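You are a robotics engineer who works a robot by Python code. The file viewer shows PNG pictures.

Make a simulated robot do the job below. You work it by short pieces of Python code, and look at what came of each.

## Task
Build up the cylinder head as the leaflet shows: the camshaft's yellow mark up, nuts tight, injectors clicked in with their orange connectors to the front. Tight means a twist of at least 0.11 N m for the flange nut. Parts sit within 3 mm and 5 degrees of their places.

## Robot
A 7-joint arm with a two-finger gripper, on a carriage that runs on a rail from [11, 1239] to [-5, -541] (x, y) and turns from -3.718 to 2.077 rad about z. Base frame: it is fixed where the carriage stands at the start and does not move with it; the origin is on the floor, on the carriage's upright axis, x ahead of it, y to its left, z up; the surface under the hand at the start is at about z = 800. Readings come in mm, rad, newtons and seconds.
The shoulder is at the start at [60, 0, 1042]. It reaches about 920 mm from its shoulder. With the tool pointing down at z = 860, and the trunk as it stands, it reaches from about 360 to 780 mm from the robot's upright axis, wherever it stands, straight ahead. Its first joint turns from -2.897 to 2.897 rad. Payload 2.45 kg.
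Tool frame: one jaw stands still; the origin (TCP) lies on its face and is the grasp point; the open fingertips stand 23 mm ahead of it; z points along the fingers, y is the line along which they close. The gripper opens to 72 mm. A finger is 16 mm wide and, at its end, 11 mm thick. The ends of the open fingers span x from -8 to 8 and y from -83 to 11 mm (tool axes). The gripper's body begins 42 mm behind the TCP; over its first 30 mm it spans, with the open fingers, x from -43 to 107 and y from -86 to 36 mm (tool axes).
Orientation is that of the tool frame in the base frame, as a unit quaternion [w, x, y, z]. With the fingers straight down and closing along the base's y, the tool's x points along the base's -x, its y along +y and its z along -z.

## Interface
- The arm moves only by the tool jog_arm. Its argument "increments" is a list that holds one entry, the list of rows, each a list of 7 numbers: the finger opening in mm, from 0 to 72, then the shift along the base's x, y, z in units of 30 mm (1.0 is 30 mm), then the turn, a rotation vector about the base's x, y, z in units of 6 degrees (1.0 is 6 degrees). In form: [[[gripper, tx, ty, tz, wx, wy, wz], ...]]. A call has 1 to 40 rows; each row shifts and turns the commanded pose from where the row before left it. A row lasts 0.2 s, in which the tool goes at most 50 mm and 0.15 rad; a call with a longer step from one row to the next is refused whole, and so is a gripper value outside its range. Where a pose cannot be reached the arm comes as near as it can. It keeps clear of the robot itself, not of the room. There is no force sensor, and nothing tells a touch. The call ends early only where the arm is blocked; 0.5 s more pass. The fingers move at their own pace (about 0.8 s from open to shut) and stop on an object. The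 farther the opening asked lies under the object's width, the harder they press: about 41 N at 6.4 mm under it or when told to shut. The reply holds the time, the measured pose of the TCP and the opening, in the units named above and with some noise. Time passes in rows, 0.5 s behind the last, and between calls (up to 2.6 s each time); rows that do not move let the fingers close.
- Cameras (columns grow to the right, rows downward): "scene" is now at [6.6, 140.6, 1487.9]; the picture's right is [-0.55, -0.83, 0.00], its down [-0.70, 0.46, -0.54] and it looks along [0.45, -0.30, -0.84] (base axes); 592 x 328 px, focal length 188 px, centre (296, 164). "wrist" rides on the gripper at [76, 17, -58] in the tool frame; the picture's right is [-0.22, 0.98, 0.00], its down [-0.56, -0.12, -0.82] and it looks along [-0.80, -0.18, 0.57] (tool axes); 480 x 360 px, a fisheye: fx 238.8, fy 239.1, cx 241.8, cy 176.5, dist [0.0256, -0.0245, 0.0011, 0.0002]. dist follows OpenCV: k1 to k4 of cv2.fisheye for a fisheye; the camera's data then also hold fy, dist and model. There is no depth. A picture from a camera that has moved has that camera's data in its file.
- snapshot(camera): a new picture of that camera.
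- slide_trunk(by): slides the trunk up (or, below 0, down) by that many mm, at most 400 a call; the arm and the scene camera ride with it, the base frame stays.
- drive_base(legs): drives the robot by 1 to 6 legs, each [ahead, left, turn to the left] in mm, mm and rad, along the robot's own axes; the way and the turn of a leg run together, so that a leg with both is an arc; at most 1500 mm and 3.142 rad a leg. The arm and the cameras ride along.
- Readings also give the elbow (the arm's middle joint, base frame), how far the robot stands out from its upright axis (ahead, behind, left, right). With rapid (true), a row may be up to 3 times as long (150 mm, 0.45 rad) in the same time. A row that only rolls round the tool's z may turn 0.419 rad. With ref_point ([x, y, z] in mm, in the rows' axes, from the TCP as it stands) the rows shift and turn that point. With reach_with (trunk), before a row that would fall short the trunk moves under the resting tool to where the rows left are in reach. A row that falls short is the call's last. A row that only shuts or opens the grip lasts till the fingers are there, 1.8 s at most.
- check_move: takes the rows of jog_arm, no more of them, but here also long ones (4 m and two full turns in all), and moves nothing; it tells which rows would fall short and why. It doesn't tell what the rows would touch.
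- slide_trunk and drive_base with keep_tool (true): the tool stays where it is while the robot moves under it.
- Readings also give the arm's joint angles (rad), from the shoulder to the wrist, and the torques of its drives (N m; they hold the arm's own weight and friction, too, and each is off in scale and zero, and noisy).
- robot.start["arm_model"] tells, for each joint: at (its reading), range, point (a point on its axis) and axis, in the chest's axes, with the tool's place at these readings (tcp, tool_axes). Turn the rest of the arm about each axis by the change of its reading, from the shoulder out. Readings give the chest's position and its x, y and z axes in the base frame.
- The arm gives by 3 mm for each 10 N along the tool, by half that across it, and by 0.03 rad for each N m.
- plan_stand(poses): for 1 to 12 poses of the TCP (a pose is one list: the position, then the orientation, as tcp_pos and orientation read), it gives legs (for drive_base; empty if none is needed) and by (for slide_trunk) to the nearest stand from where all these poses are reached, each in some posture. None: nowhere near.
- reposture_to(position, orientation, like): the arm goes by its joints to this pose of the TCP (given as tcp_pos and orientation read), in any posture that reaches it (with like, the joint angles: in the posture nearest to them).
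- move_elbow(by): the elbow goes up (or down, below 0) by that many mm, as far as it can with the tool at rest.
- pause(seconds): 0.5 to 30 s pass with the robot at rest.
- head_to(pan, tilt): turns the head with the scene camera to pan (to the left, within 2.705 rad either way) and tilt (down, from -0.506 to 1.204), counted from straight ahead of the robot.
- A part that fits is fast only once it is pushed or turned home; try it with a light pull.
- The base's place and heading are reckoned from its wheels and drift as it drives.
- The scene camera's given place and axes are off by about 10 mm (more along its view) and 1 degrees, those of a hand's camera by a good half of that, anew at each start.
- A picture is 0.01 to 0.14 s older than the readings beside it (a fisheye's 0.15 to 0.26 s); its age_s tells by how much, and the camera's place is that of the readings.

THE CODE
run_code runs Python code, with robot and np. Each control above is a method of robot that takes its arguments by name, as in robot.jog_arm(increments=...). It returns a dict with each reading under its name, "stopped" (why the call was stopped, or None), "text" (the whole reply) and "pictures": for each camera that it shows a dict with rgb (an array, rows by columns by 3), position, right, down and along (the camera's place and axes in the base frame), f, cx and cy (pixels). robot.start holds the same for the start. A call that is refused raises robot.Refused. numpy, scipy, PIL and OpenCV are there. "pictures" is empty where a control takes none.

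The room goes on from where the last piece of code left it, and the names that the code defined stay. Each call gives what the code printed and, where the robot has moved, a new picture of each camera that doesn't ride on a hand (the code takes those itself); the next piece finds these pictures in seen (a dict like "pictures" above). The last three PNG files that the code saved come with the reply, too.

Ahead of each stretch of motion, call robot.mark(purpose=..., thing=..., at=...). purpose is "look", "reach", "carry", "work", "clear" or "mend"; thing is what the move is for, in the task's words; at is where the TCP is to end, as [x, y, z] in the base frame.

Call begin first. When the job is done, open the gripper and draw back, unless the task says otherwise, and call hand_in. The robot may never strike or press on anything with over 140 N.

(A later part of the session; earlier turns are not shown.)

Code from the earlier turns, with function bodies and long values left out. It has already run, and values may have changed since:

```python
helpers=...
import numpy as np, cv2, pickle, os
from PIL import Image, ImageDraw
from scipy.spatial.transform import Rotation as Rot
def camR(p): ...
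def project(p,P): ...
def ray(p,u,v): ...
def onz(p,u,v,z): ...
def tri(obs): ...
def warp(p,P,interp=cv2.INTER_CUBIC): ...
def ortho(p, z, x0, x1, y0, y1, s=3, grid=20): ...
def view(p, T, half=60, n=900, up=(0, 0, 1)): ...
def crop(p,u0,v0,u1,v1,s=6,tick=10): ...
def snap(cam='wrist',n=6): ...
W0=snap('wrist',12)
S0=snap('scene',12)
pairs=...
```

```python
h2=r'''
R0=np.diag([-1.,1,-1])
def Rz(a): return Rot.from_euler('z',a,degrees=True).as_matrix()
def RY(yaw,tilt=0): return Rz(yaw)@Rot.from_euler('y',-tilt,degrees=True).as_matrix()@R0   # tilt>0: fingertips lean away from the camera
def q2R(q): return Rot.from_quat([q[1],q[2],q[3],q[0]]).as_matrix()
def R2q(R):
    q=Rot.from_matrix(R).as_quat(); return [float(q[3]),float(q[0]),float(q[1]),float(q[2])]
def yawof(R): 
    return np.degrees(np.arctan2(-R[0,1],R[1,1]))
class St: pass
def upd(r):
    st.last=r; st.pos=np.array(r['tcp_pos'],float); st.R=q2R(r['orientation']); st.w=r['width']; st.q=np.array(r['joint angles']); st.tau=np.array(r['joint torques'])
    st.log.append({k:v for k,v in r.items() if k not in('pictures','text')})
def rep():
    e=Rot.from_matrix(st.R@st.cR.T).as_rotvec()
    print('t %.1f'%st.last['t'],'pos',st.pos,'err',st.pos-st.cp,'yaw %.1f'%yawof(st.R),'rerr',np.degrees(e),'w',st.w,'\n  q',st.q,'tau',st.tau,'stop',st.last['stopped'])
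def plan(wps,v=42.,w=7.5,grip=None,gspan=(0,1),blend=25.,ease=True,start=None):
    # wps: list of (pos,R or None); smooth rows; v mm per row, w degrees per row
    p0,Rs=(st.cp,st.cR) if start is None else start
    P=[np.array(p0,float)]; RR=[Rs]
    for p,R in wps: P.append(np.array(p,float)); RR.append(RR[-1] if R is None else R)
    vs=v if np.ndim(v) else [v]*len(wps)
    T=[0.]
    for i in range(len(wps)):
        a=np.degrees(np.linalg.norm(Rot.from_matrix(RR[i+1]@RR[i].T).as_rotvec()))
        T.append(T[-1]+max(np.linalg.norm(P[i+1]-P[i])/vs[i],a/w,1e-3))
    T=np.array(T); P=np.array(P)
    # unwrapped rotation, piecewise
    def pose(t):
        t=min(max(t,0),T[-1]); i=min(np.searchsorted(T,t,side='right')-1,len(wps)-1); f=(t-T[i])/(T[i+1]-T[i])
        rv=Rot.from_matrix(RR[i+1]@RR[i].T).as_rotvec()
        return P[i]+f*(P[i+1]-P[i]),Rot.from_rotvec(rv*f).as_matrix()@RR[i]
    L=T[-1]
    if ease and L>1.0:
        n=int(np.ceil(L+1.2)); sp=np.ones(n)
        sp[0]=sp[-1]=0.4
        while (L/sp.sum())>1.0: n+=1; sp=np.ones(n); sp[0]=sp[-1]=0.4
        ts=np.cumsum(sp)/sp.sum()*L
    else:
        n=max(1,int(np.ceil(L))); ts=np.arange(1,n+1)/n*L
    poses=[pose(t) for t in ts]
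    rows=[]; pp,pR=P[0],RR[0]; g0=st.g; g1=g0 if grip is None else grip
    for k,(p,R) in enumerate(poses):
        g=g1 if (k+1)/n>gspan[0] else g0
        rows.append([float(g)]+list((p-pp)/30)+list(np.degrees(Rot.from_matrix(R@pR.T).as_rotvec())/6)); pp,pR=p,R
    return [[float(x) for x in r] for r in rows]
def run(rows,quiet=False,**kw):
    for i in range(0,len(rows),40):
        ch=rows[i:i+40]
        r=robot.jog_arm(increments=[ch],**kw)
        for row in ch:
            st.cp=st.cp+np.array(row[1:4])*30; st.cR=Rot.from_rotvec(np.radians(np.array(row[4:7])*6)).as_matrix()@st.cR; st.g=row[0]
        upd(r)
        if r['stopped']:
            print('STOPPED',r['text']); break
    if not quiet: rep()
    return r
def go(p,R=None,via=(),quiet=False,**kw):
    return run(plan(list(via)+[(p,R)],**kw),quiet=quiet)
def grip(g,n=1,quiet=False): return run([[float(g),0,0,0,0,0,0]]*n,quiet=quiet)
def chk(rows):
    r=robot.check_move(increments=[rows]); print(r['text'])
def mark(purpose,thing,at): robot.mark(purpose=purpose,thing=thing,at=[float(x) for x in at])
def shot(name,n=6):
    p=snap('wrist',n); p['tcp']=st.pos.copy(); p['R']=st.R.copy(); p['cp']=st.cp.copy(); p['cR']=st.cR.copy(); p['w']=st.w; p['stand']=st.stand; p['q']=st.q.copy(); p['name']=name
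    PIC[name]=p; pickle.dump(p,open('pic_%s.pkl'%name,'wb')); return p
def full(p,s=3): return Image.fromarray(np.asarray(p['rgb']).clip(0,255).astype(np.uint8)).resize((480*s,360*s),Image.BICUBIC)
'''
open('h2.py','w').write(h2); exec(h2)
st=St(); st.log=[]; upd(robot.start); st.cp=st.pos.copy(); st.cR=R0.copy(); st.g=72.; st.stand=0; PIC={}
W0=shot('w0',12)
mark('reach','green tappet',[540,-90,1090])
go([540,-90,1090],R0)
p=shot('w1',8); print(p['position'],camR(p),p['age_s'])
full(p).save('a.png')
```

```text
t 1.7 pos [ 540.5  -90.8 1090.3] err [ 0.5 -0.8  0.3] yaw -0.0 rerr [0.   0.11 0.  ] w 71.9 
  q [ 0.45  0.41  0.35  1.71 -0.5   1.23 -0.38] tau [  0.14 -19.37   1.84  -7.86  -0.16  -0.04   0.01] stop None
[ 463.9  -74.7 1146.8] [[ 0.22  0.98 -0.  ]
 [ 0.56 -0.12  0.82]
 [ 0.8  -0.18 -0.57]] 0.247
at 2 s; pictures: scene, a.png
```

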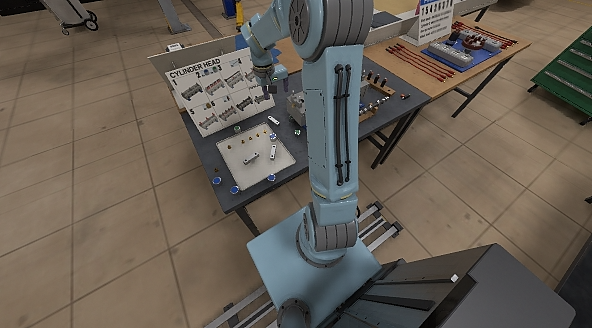

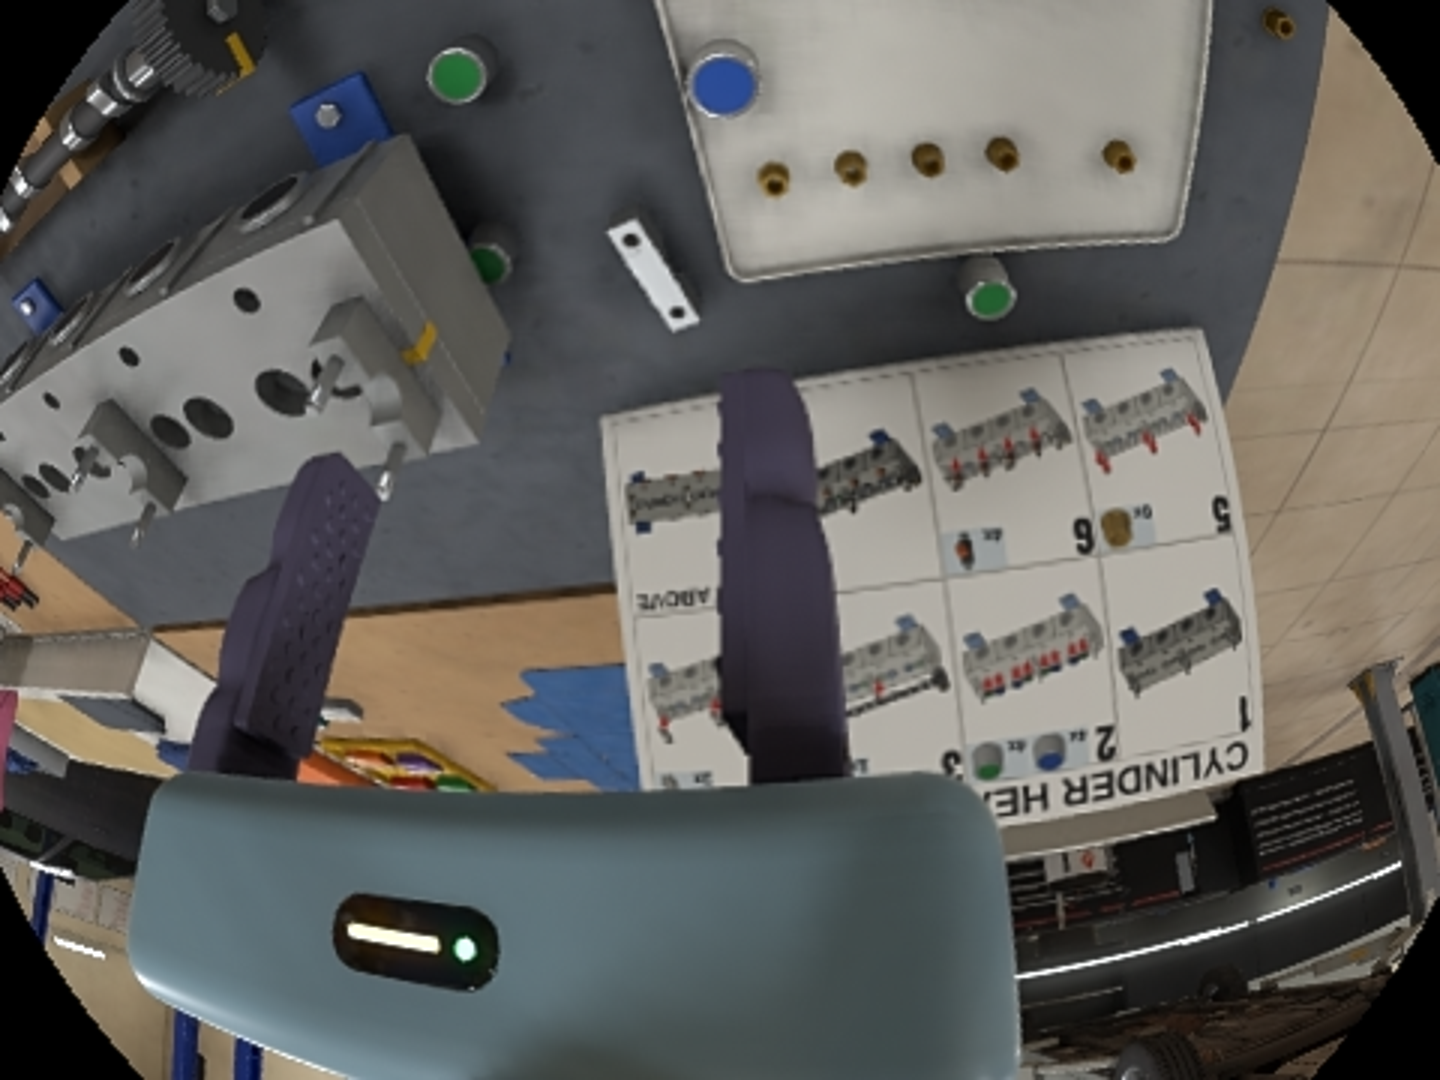

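```python
p1=PIC['w1']; p=shot('w1b',8); print(p['position'],p['sd'],p1['sd'],camR(p)-camR(p1),p['age_s'])
r=robot.snapshot(camera='wrist'); print(r['text'],r['taken'], r['pictures']['wrist']['position'].tolist(), r['pictures']['wrist']['along'].tolist())
g=lambda q: cv2.cvtColor(np.asarray(q['rgb']).astype(np.float32),cv2.COLOR_RGB2GRAY)
print(cv2.phaseCorrelate(g(p1)[0:120,130:420],g(p)[0:120,130:420]))
S1=snap('scene',10)
crop(p,200,0,460,140,s=7).save('a.png')
crop(p,0,0,240,200,s=7).save('b.png')
crop(S1,330,50,440,140,s=12).save('c.png')
```

```text
[ 463.9  -74.7 1146.8] [0. 0. 0.] [0. 0. 0.] [[0. 0. 0.]
 [0. 0. 0.]
 [0. 0. 0.]] 0.247
taken  [463.9, -74.7, 1146.8] [0.7993, -0.1786, -0.5738]
((-0.005083116800904008, -0.001347015521588446), 1.0001613567140368)
at 2 s; pictures: a.png, b.png, c.png
```

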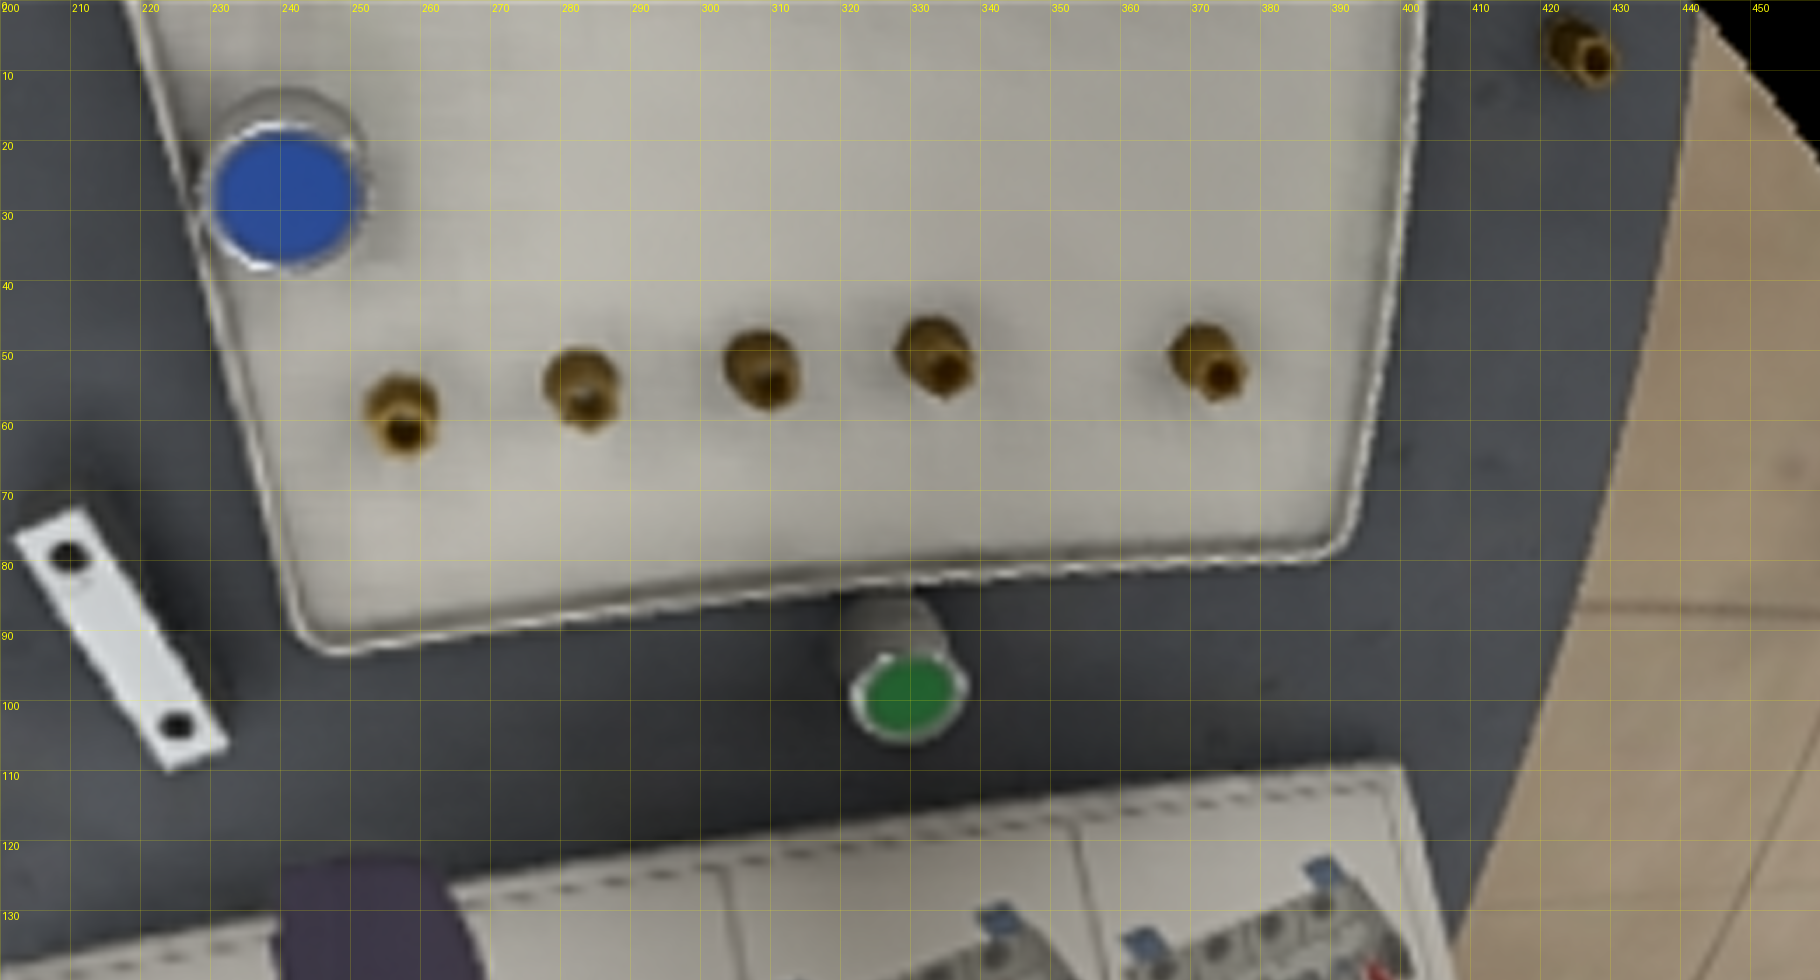

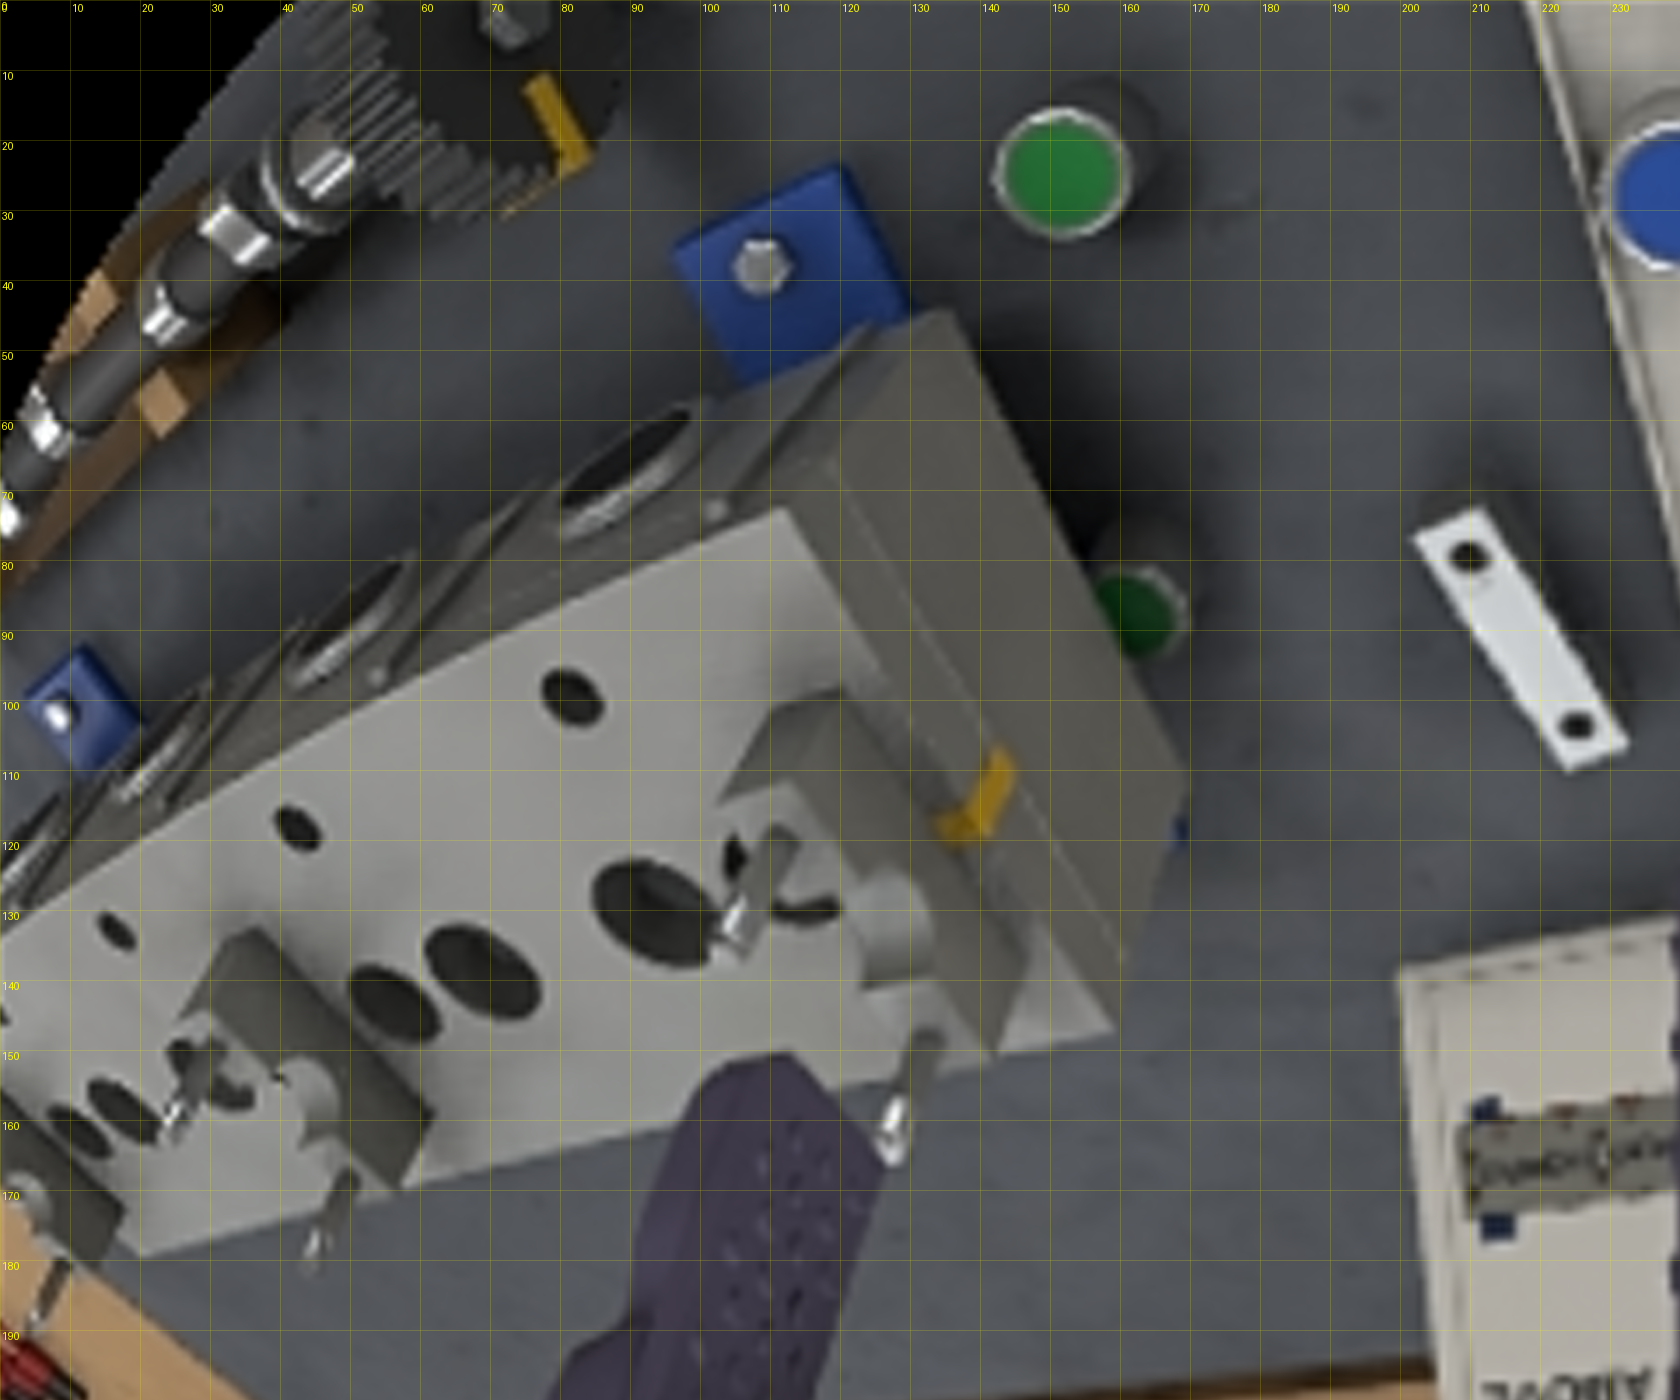

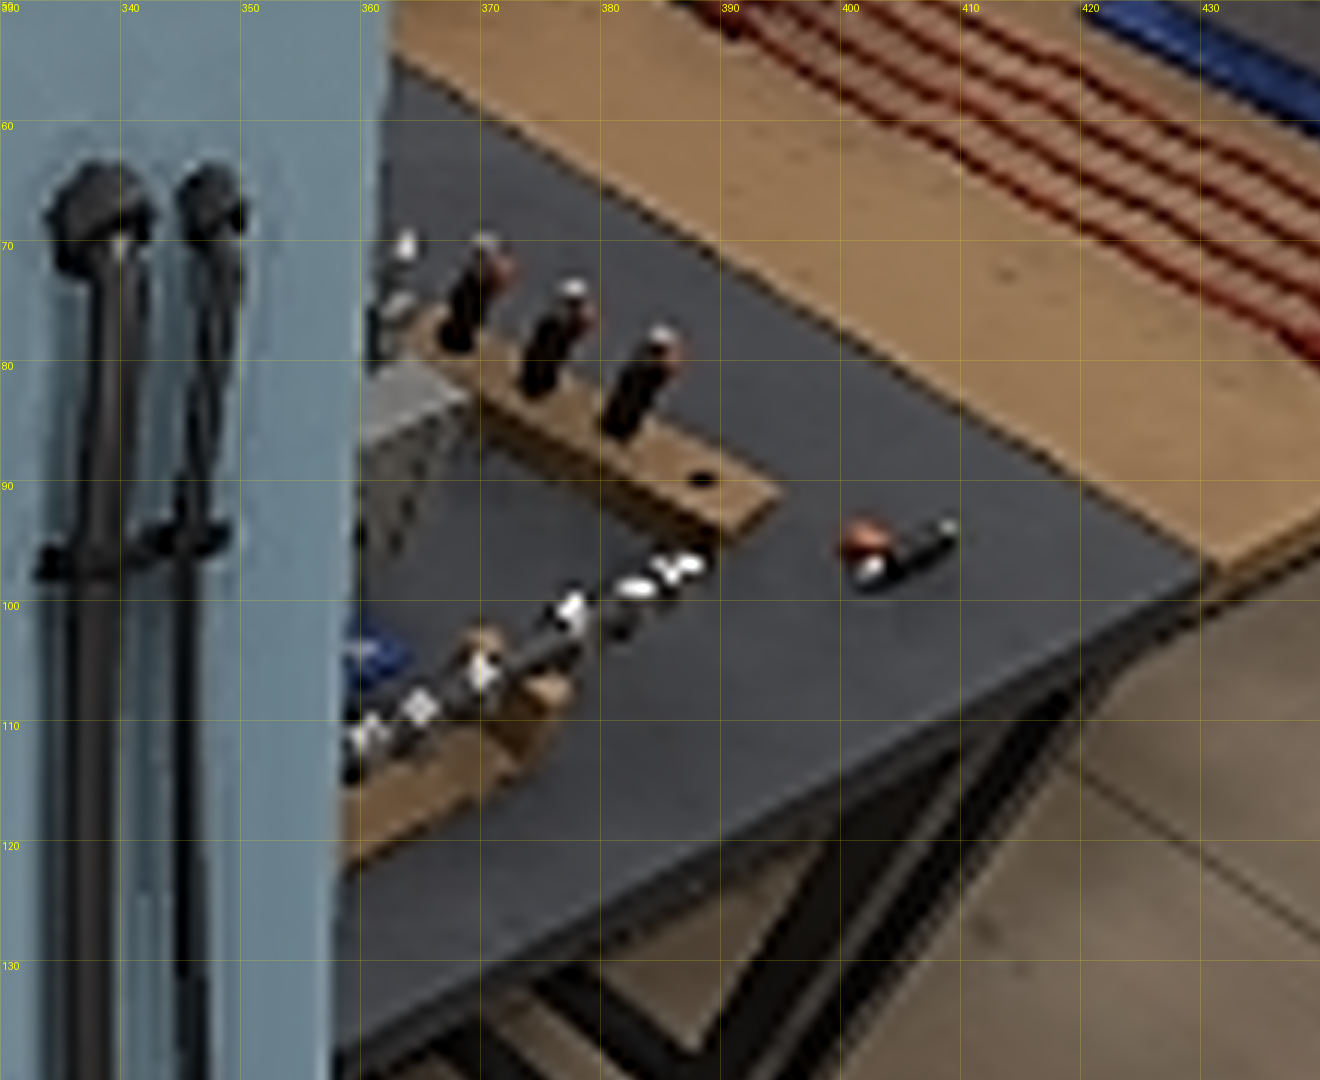

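```python
upd(robot.pause(seconds=0.5)); rep()
p=shot('w1',8); print(p['position'],camR(p)-camR(p1))
print(cv2.phaseCorrelate(g(p1)[0:120,130:420],g(p)[0:120,130:420]))
def refine(p,u,v,r=6,kind='dark'):
    im=np.asarray(p['rgb'],float)
    for _ in range(3):
        u0,v0=int(round(u)),int(round(v)); ys,xs=np.mgrid[max(0,v0-r):min(360,v0+r+1),max(0,u0-r):min(480,u0+r+1)]
        P=im[ys,xs]
        f={'dark':-P.mean(-1),'bright':P.mean(-1),'green':P[...,1]-P[...,0],'blue':P[...,2]-P[...,0],'gold':P[...,0]-P[...,2]}[kind]
        m=np.hypot(xs-u,ys-v)<=r+.5
        hi=np.percentile(f[np.hypot(xs-u,ys-v)<=max(1.2,r*0.3)],70); lo=np.median(f[m&(np.hypot(xs-u,ys-v)>r-1)])
        wgt=np.clip((f-lo)/(hi-lo)*2-0.5,0,1)*m
        u=(wgt*xs).sum()/wgt.sum(); v=(wgt*ys).sum()/wgt.sum()
    return float(u),float(v)
OBS={}
def ob(name,pic,u,v,r=None,kind='dark'):
    if r: u,v=refine(PIC[pic],u,v,r,kind)
    OBS.setdefault(name,{})[pic]=(u,v)
for n,a,b,r0,r1,k in [('G2',(250.6,52),(151.7,25),10,12,'green'),('G4',(368.3,115.3),(329.7,99),8,10,'green'),('B1',(318.6,63.3),(241,28),11,13,'blue'),
 ('cCa',(285.6,97.4),(209.7,79.3),3,4,'dark'),('cCb',(293,116.2),(225.3,103.6),3,4,'dark'),('i1',(194.8,108.6),(81.8,99.6),7,7,'dark'),('i2',(142.3,121),(42.5,118.5),6,6,'dark'),('i3',(101,132.3),(16.7,133),5,5,'dark'),
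 ('b3',(165,140),(69,139),10,10,'dark'),('bolt',(206.4,55.7),(108.8,38),6,6,'bright'),('N1',(322.8,86.7),(257.7,61.6),0,0,''),('N5',(402.7,83.8),(374.3,53.7),0,0,''),('N6',(442.7,50.8),(428,8.7),0,0,''),
 ('hc',(233.3,91.3),(112.2,72.5),0,0,''),('hb',(234.5,65.5),(135.5,44),0,0,''),('lf',(416,121.8),(400.5,109.2),0,0,''),('st1',(228,141.5),(104.7,135),0,0,''),('st2',(236.5,163),(127.5,165),0,0,''),('ft',(217.5,45),(120.3,23.5),0,0,''),('blk',(113.3,61),(23.3,57.5),0,0,'')]:
    ob(n,'w0',*a,r0,k); ob(n,'w1',*b,r1,k)
    X,r=tri([(PIC[q],*uv) for q,uv in OBS[n].items()]); print(n,X,np.round(r,1),np.round(OBS[n]['w1'],1))
crop(p,360,100,440,290,s=6).save('a.png'); crop(W0,360,100,440,290,s=6).save('b.png')
```

```text
t 2.2 pos [ 540.3  -90.8 1090.5] err [ 0.3 -0.8  0.5] yaw -0.0 rerr [0. 0. 0.] w 71.9 
  q [ 0.45  0.41  0.35  1.71 -0.5   1.23 -0.38] tau [  0.05 -19.31   1.7   -7.97  -0.24   0.03  -0.03] stop None
[ 463.6  -74.9 1146.9] [[-0.  0.  0.]
 [-0. -0.  0.]
 [ 0.  0.  0.]]
((-1.4877898070016045, -1.3109934970583481), 0.9714342607922024)
G2 [ 532.86 -219.43  824.97] [0.4 0.5] [149.5  23.8]
G4 [723.02  20.08 821.88] [0.5 0.6] [329.  98.]
B1 [ 572.36 -103.38  828.92] [0.4 0.6] [238.8  26.6]
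cCa [ 649.48 -170.64  818.1 ] [0.3 0.4] [208.1  78.5]
cCb [ 702.4  -159.25  818.29] [0.3 0.3] [223.9 102.6]
i1 [ 566.72 -320.36  914.04] [0.5 0.5] [79.5 99.1]
i2 [ 565.27 -419.89  914.81] [0.4 0.4] [ 40.8 118.1]
i3 [ 564.16 -520.22  914.71] [0.2 0.1] [ 15.2 132.9]
b3 [ 619.27 -400.14  917.7 ] [0.  0.1] [ 66.3 139.1]
bolt [ 526.76 -299.68  812.32] [0.2 0.2] [106.5  37.2]
N1 [643.93 -89.55 804.05] [0.1 0.2] [257.7  61.6]
N5 [651.82 105.35 801.54] [0.3 0.4] [374.3  53.7]
N6 [562.96 207.17 795.72] [0.3 0.4] [428.    8.7]
hc [ 552.91 -253.31  908.37] [0.4 0.4] [112.2  72.5]
hb [ 554.41 -253.88  822.76] [0.1 0.1] [135.5  44. ]
lf [821.28 221.53 759.56] [0.6 0.7] [400.5 109.2]
st1 [ 602.18 -272.55  964.06] [0.9 1.1] [104.7 135. ]
st2 [ 655.99 -272.35  966.62] [0.3 0.4] [127.5 165. ]
ft [ 519.27 -278.08  792.86] [0.1 0.1] [120.3  23.5]
blk [ 468.47 -461.02  836.22] [0.1 0.1] [23.3 57.5]
at 2 s; pictures: scene, a.png, b.png
```

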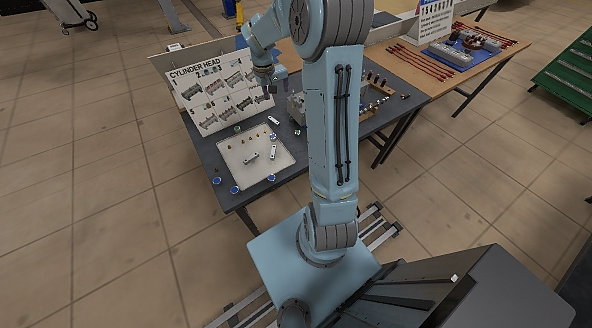

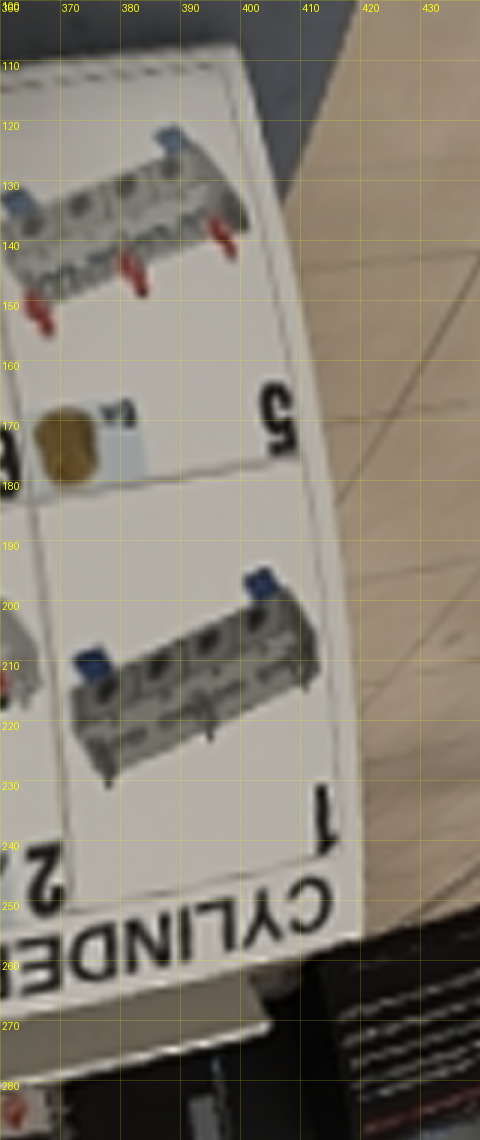

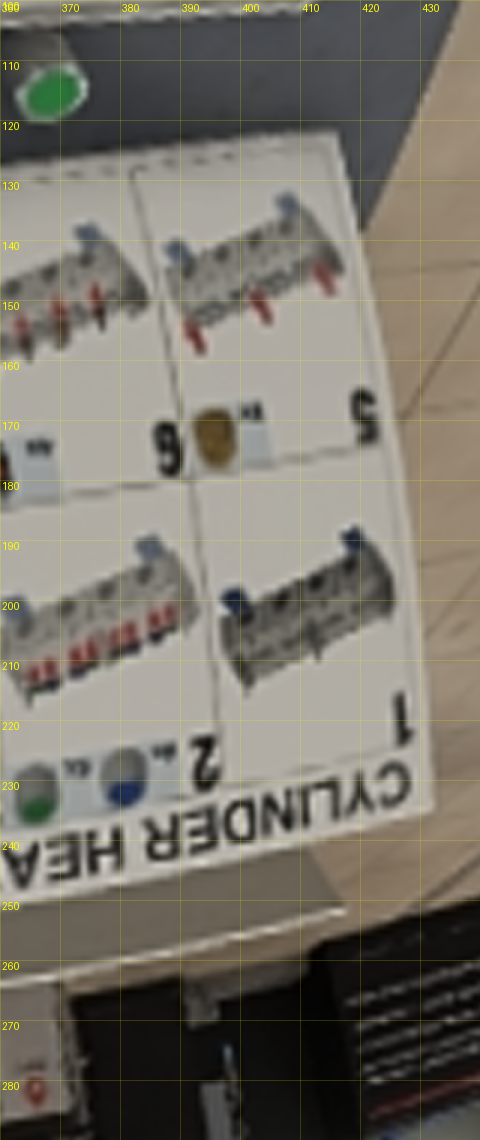

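```python
for n in ['N1','N5','N6','hc','hb','lf','st1','st2','ft','blk']:
    u,v=OBS[n]['w1']; du=-1.3 if u>300 else (-1.8 if u>200 else -2.2); dv=-1.3 if u>200 else -0.5
    OBS[n]['w1']=(u+du,v+dv)
    X,r=tri([(PIC[q],*uv) for q,uv in OBS[n].items()]); print(n,X,np.round(r,1)); del OBS[n]
print(tri([(W0,432,234.5),(p,420.3,256)]), tri([(W0,417.3,251.5),(p,405,271)]))
for nm,uv in [('holder hole',(26,125.5)),('inj lying',(7,106)),('injtop1',(29,150.5)),('injtop2',(41,161))]:
    print(nm,onz(W0,*uv,{'holder hole':830,'inj lying':810}.get(nm,890)))
print(onz(S1,388.5,90,830),onz(S1,403,97,810),onz(S1,409,94,810))
```

```text
N1 [636.83 -91.69 813.21] [0.3 0.4]
N5 [642.1   95.73 814.87] [0.3 0.4]
N6 [557.75 196.21 806.38] [0.3 0.4]
hc [ 549.58 -252.31  913.1 ] [0.5 0.6]
hb [ 550.38 -252.68  830.24] [0.2 0.2]
lf [786.51 191.18 793.08] [0.5 0.7]
st1 [ 598.11 -271.28  967.72] [1.1 1.4]
st2 [ 650.68 -271.01  970.48] [0.1 0.1]
ft [ 515.69 -276.3   801.44] [0.2 0.2]
blk [ 464.88 -453.62  846.16] [0.4 0.4]
(array([ 955.66,  205.75, 1058.16]), [0.44312685354173287, 0.5932972445585795]) (array([1158.96,  256.38, 1054.34]), [0.5887309182349431, 0.7267621792596501])
holder hole [ 512.11 -848.29  830.  ]
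inj lying [ 429.68 -893.03  810.  ]
injtop1 [ 557.44 -829.4   890.  ]
injtop2 [ 606.66 -824.59  890.  ]
[ 483.04 -789.56  830.  ] [ 410.73 -837.36  810.  ] [ 409.43 -886.49  810.  ]
at 2 s; pictures: none, as the robot has not moved
```

```python
def go(p,R=None,via=(),quiet=False,settle=0,**kw):
    rows=plan(list(via)+[(p,R)],**kw); rows+= [[rows[-1][0],0,0,0,0,0,0]]*settle
    return run(rows,quiet=quiet)
mark('reach','green tappet',[670,10,960])
go([670,10,960],R0,settle=2)
p=shot('w2',8); print(p['position']-st.pos)
full(p).save('a.png')
# leaflet plane picture
def leaf(p,y0=210,y1=-210,a0=-10,a1=330,s=4):
    o=np.array([780,0,800.]); up=np.array([175,0,258.]); up/=np.linalg.norm(up)
    ys=y0-(np.arange(int((y0-y1)*s))+.5)/s; As=a1-(np.arange(int((a1-a0)*s))+.5)/s
    P=o+As[:,None,None]*up+ys[None,:,None]*np.array([0,1,0.])
    return Image.fromarray(warp(p,P))
leaf(p).save('b.png')
```

```text
t 4.1 pos [670.   10.5 959.4] err [ 0.   0.5 -0.6] yaw -0.0 rerr [0. 0. 0.] w 71.9 
  q [ 0.15  0.83  0.29  1.36 -0.57  1.16 -0.12] tau [ -0.08 -26.79   2.37  -7.55  -0.16  -0.01   0.04] stop None
[-76.6  15.9  57.6]
at 4 s; pictures: scene, a.png, b.png
```

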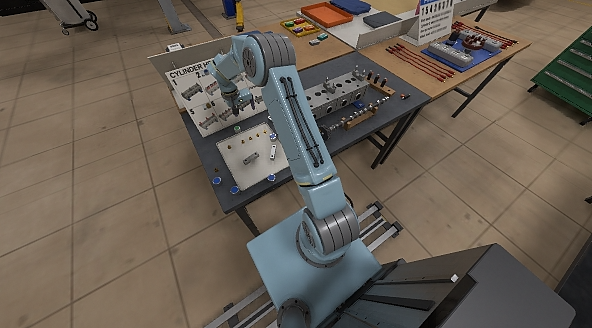

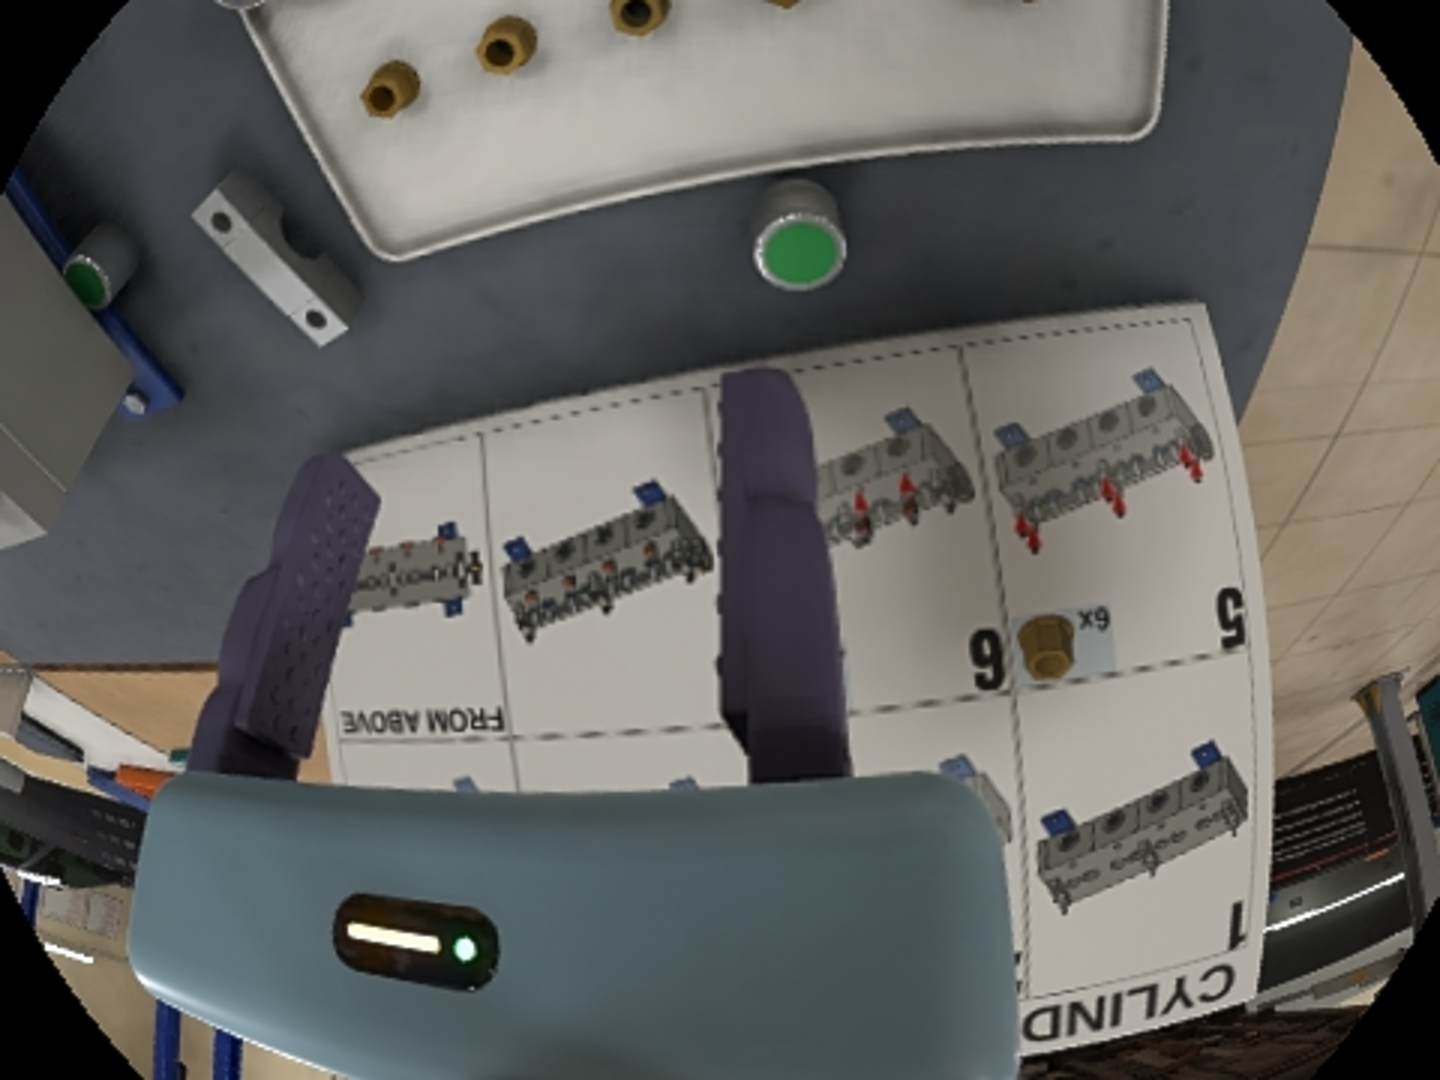

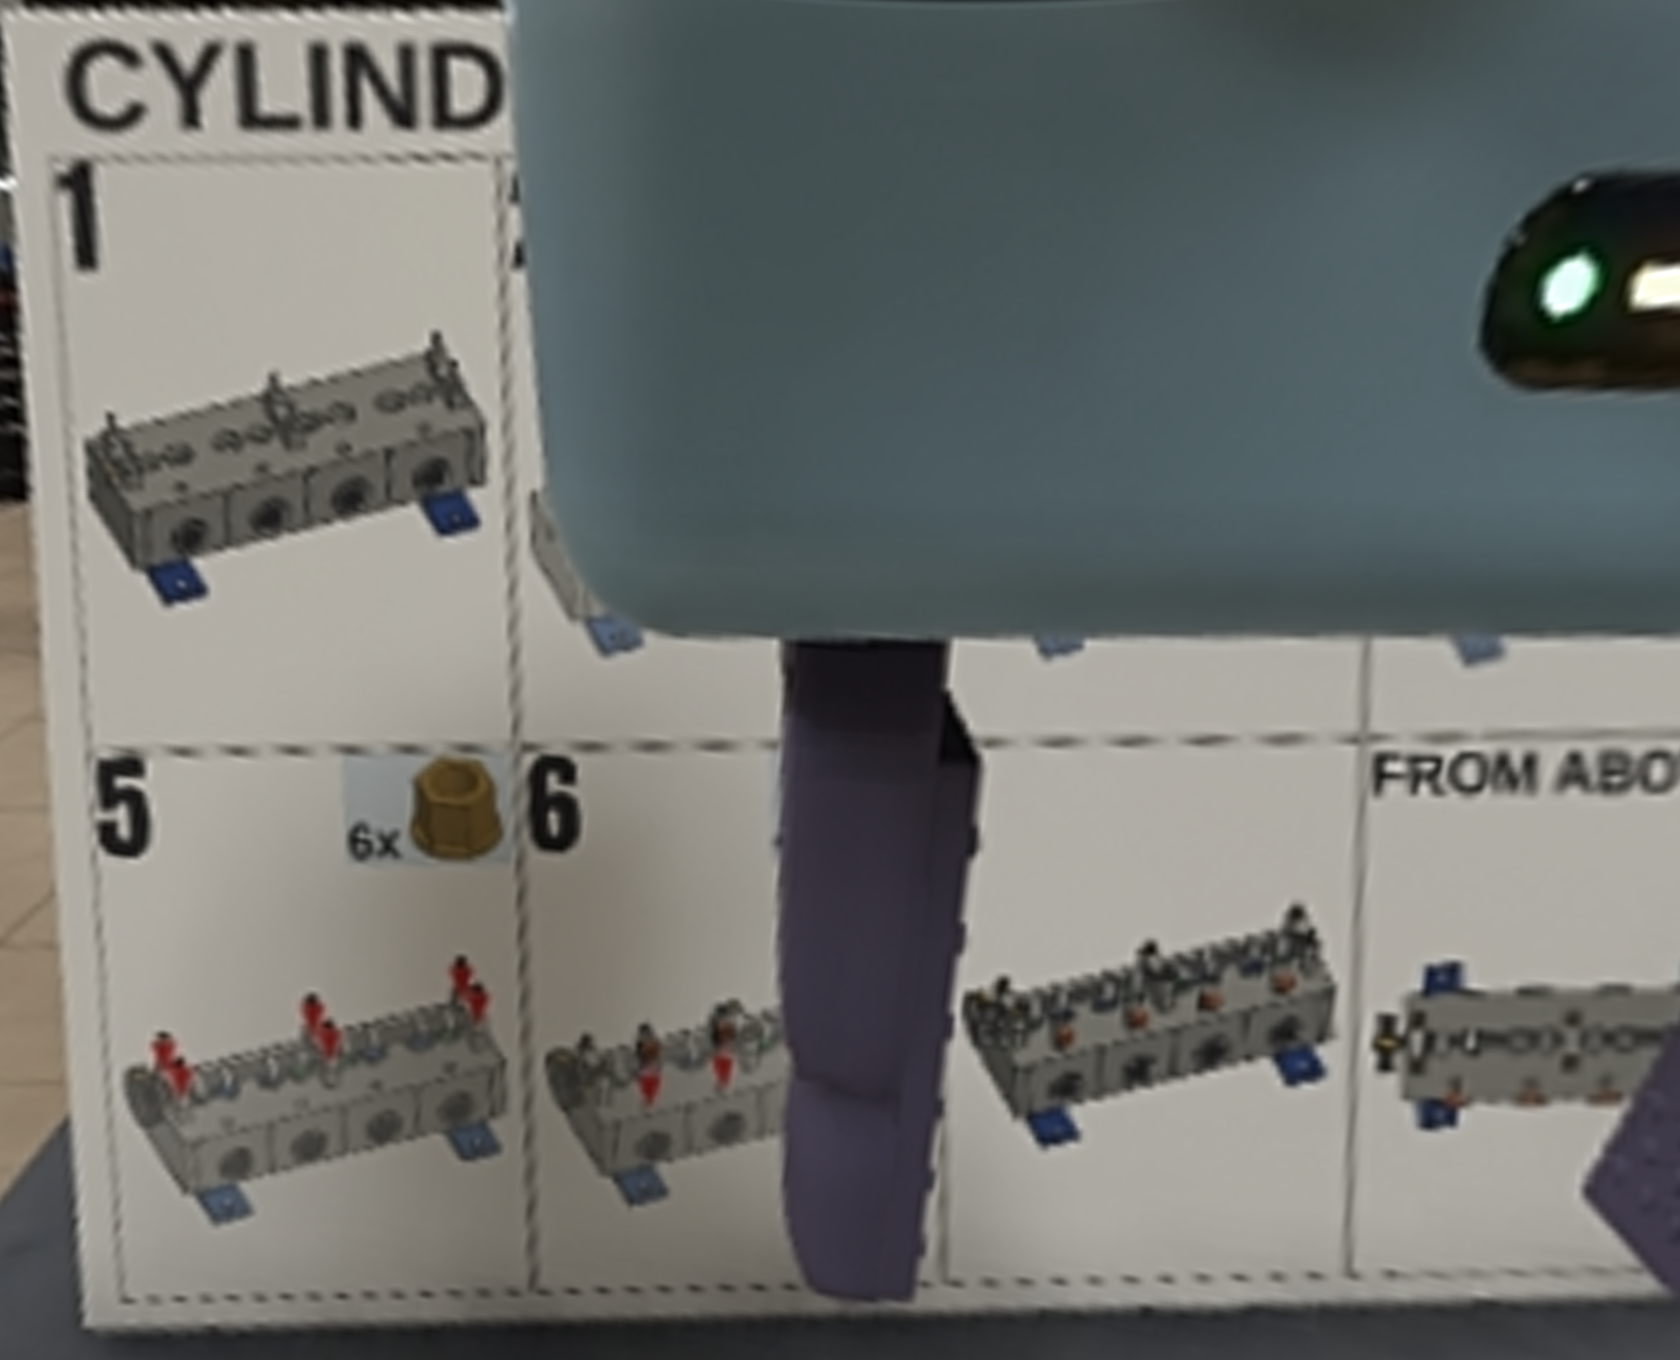

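```python
leaf(PIC['w1'],a0=140,a1=320,s=4).save('c.png')
def overlay(p,pts,box,s=7,lines=(),tick=10):
    im=crop(p,*box,s=s,tick=tick); d=ImageDraw.Draw(im)
    for P in pts:
        u,v=(project(p,P)-box[:2])*s; d.ellipse([u-2,v-2,u+2,v+2],fill=(255,0,0))
    for L in lines:
        uv=(project(p,L)-box[:2])*s; d.line([tuple(x) for x in uv],fill=(255,0,0))
    return im
def T2B(p,x): return p['tcp']+np.asarray(x,float)@p['R'].T
fp=[[x,y,z] for x in(-8,8) for y in (0,11,-72,-83) for z in (23,)]
ln=[T2B(p,[[x,y,z] for z in np.linspace(-42,23,10)]) for x in (-8,8) for y in (0,11,-72,-83)]
overlay(p,T2B(p,fp+[[0,0,0]]),(50,100,300,280),lines=ln).save('a.png')
crop(p,0,0,300,130,s=6).save('b.png')
for q in ['w0','w1','w2']:
    P=PIC[q]; print(P['R'].T@(P['position']-P['tcp']),P['cR'].T@(P['position']-P['cp']),(camR(P)@P['cR']).round(4).tolist())
```

```text
[ 75.8  15.2 -58.2] [ 75.8  15.2 -58.2] [[-0.2183, 0.9759, -0.0005], [-0.5605, -0.1258, -0.8185], [-0.7988, -0.1783, 0.5745]]
[ 76.7  15.9 -56.4] [ 76.4  15.1 -56.9] [[-0.2165, 0.9763, 0.0007], [-0.5597, -0.1235, -0.8195], [-0.8, -0.1778, 0.5732]]
[ 76.6  15.9 -57.6] [ 76.6  16.4 -57. ] [[-0.2179, 0.9759, 0.0007], [-0.5615, -0.1247, -0.8181], [-0.7983, -0.1786, 0.5752]]
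at 4 s; pictures: c.png, a.png, b.png
```

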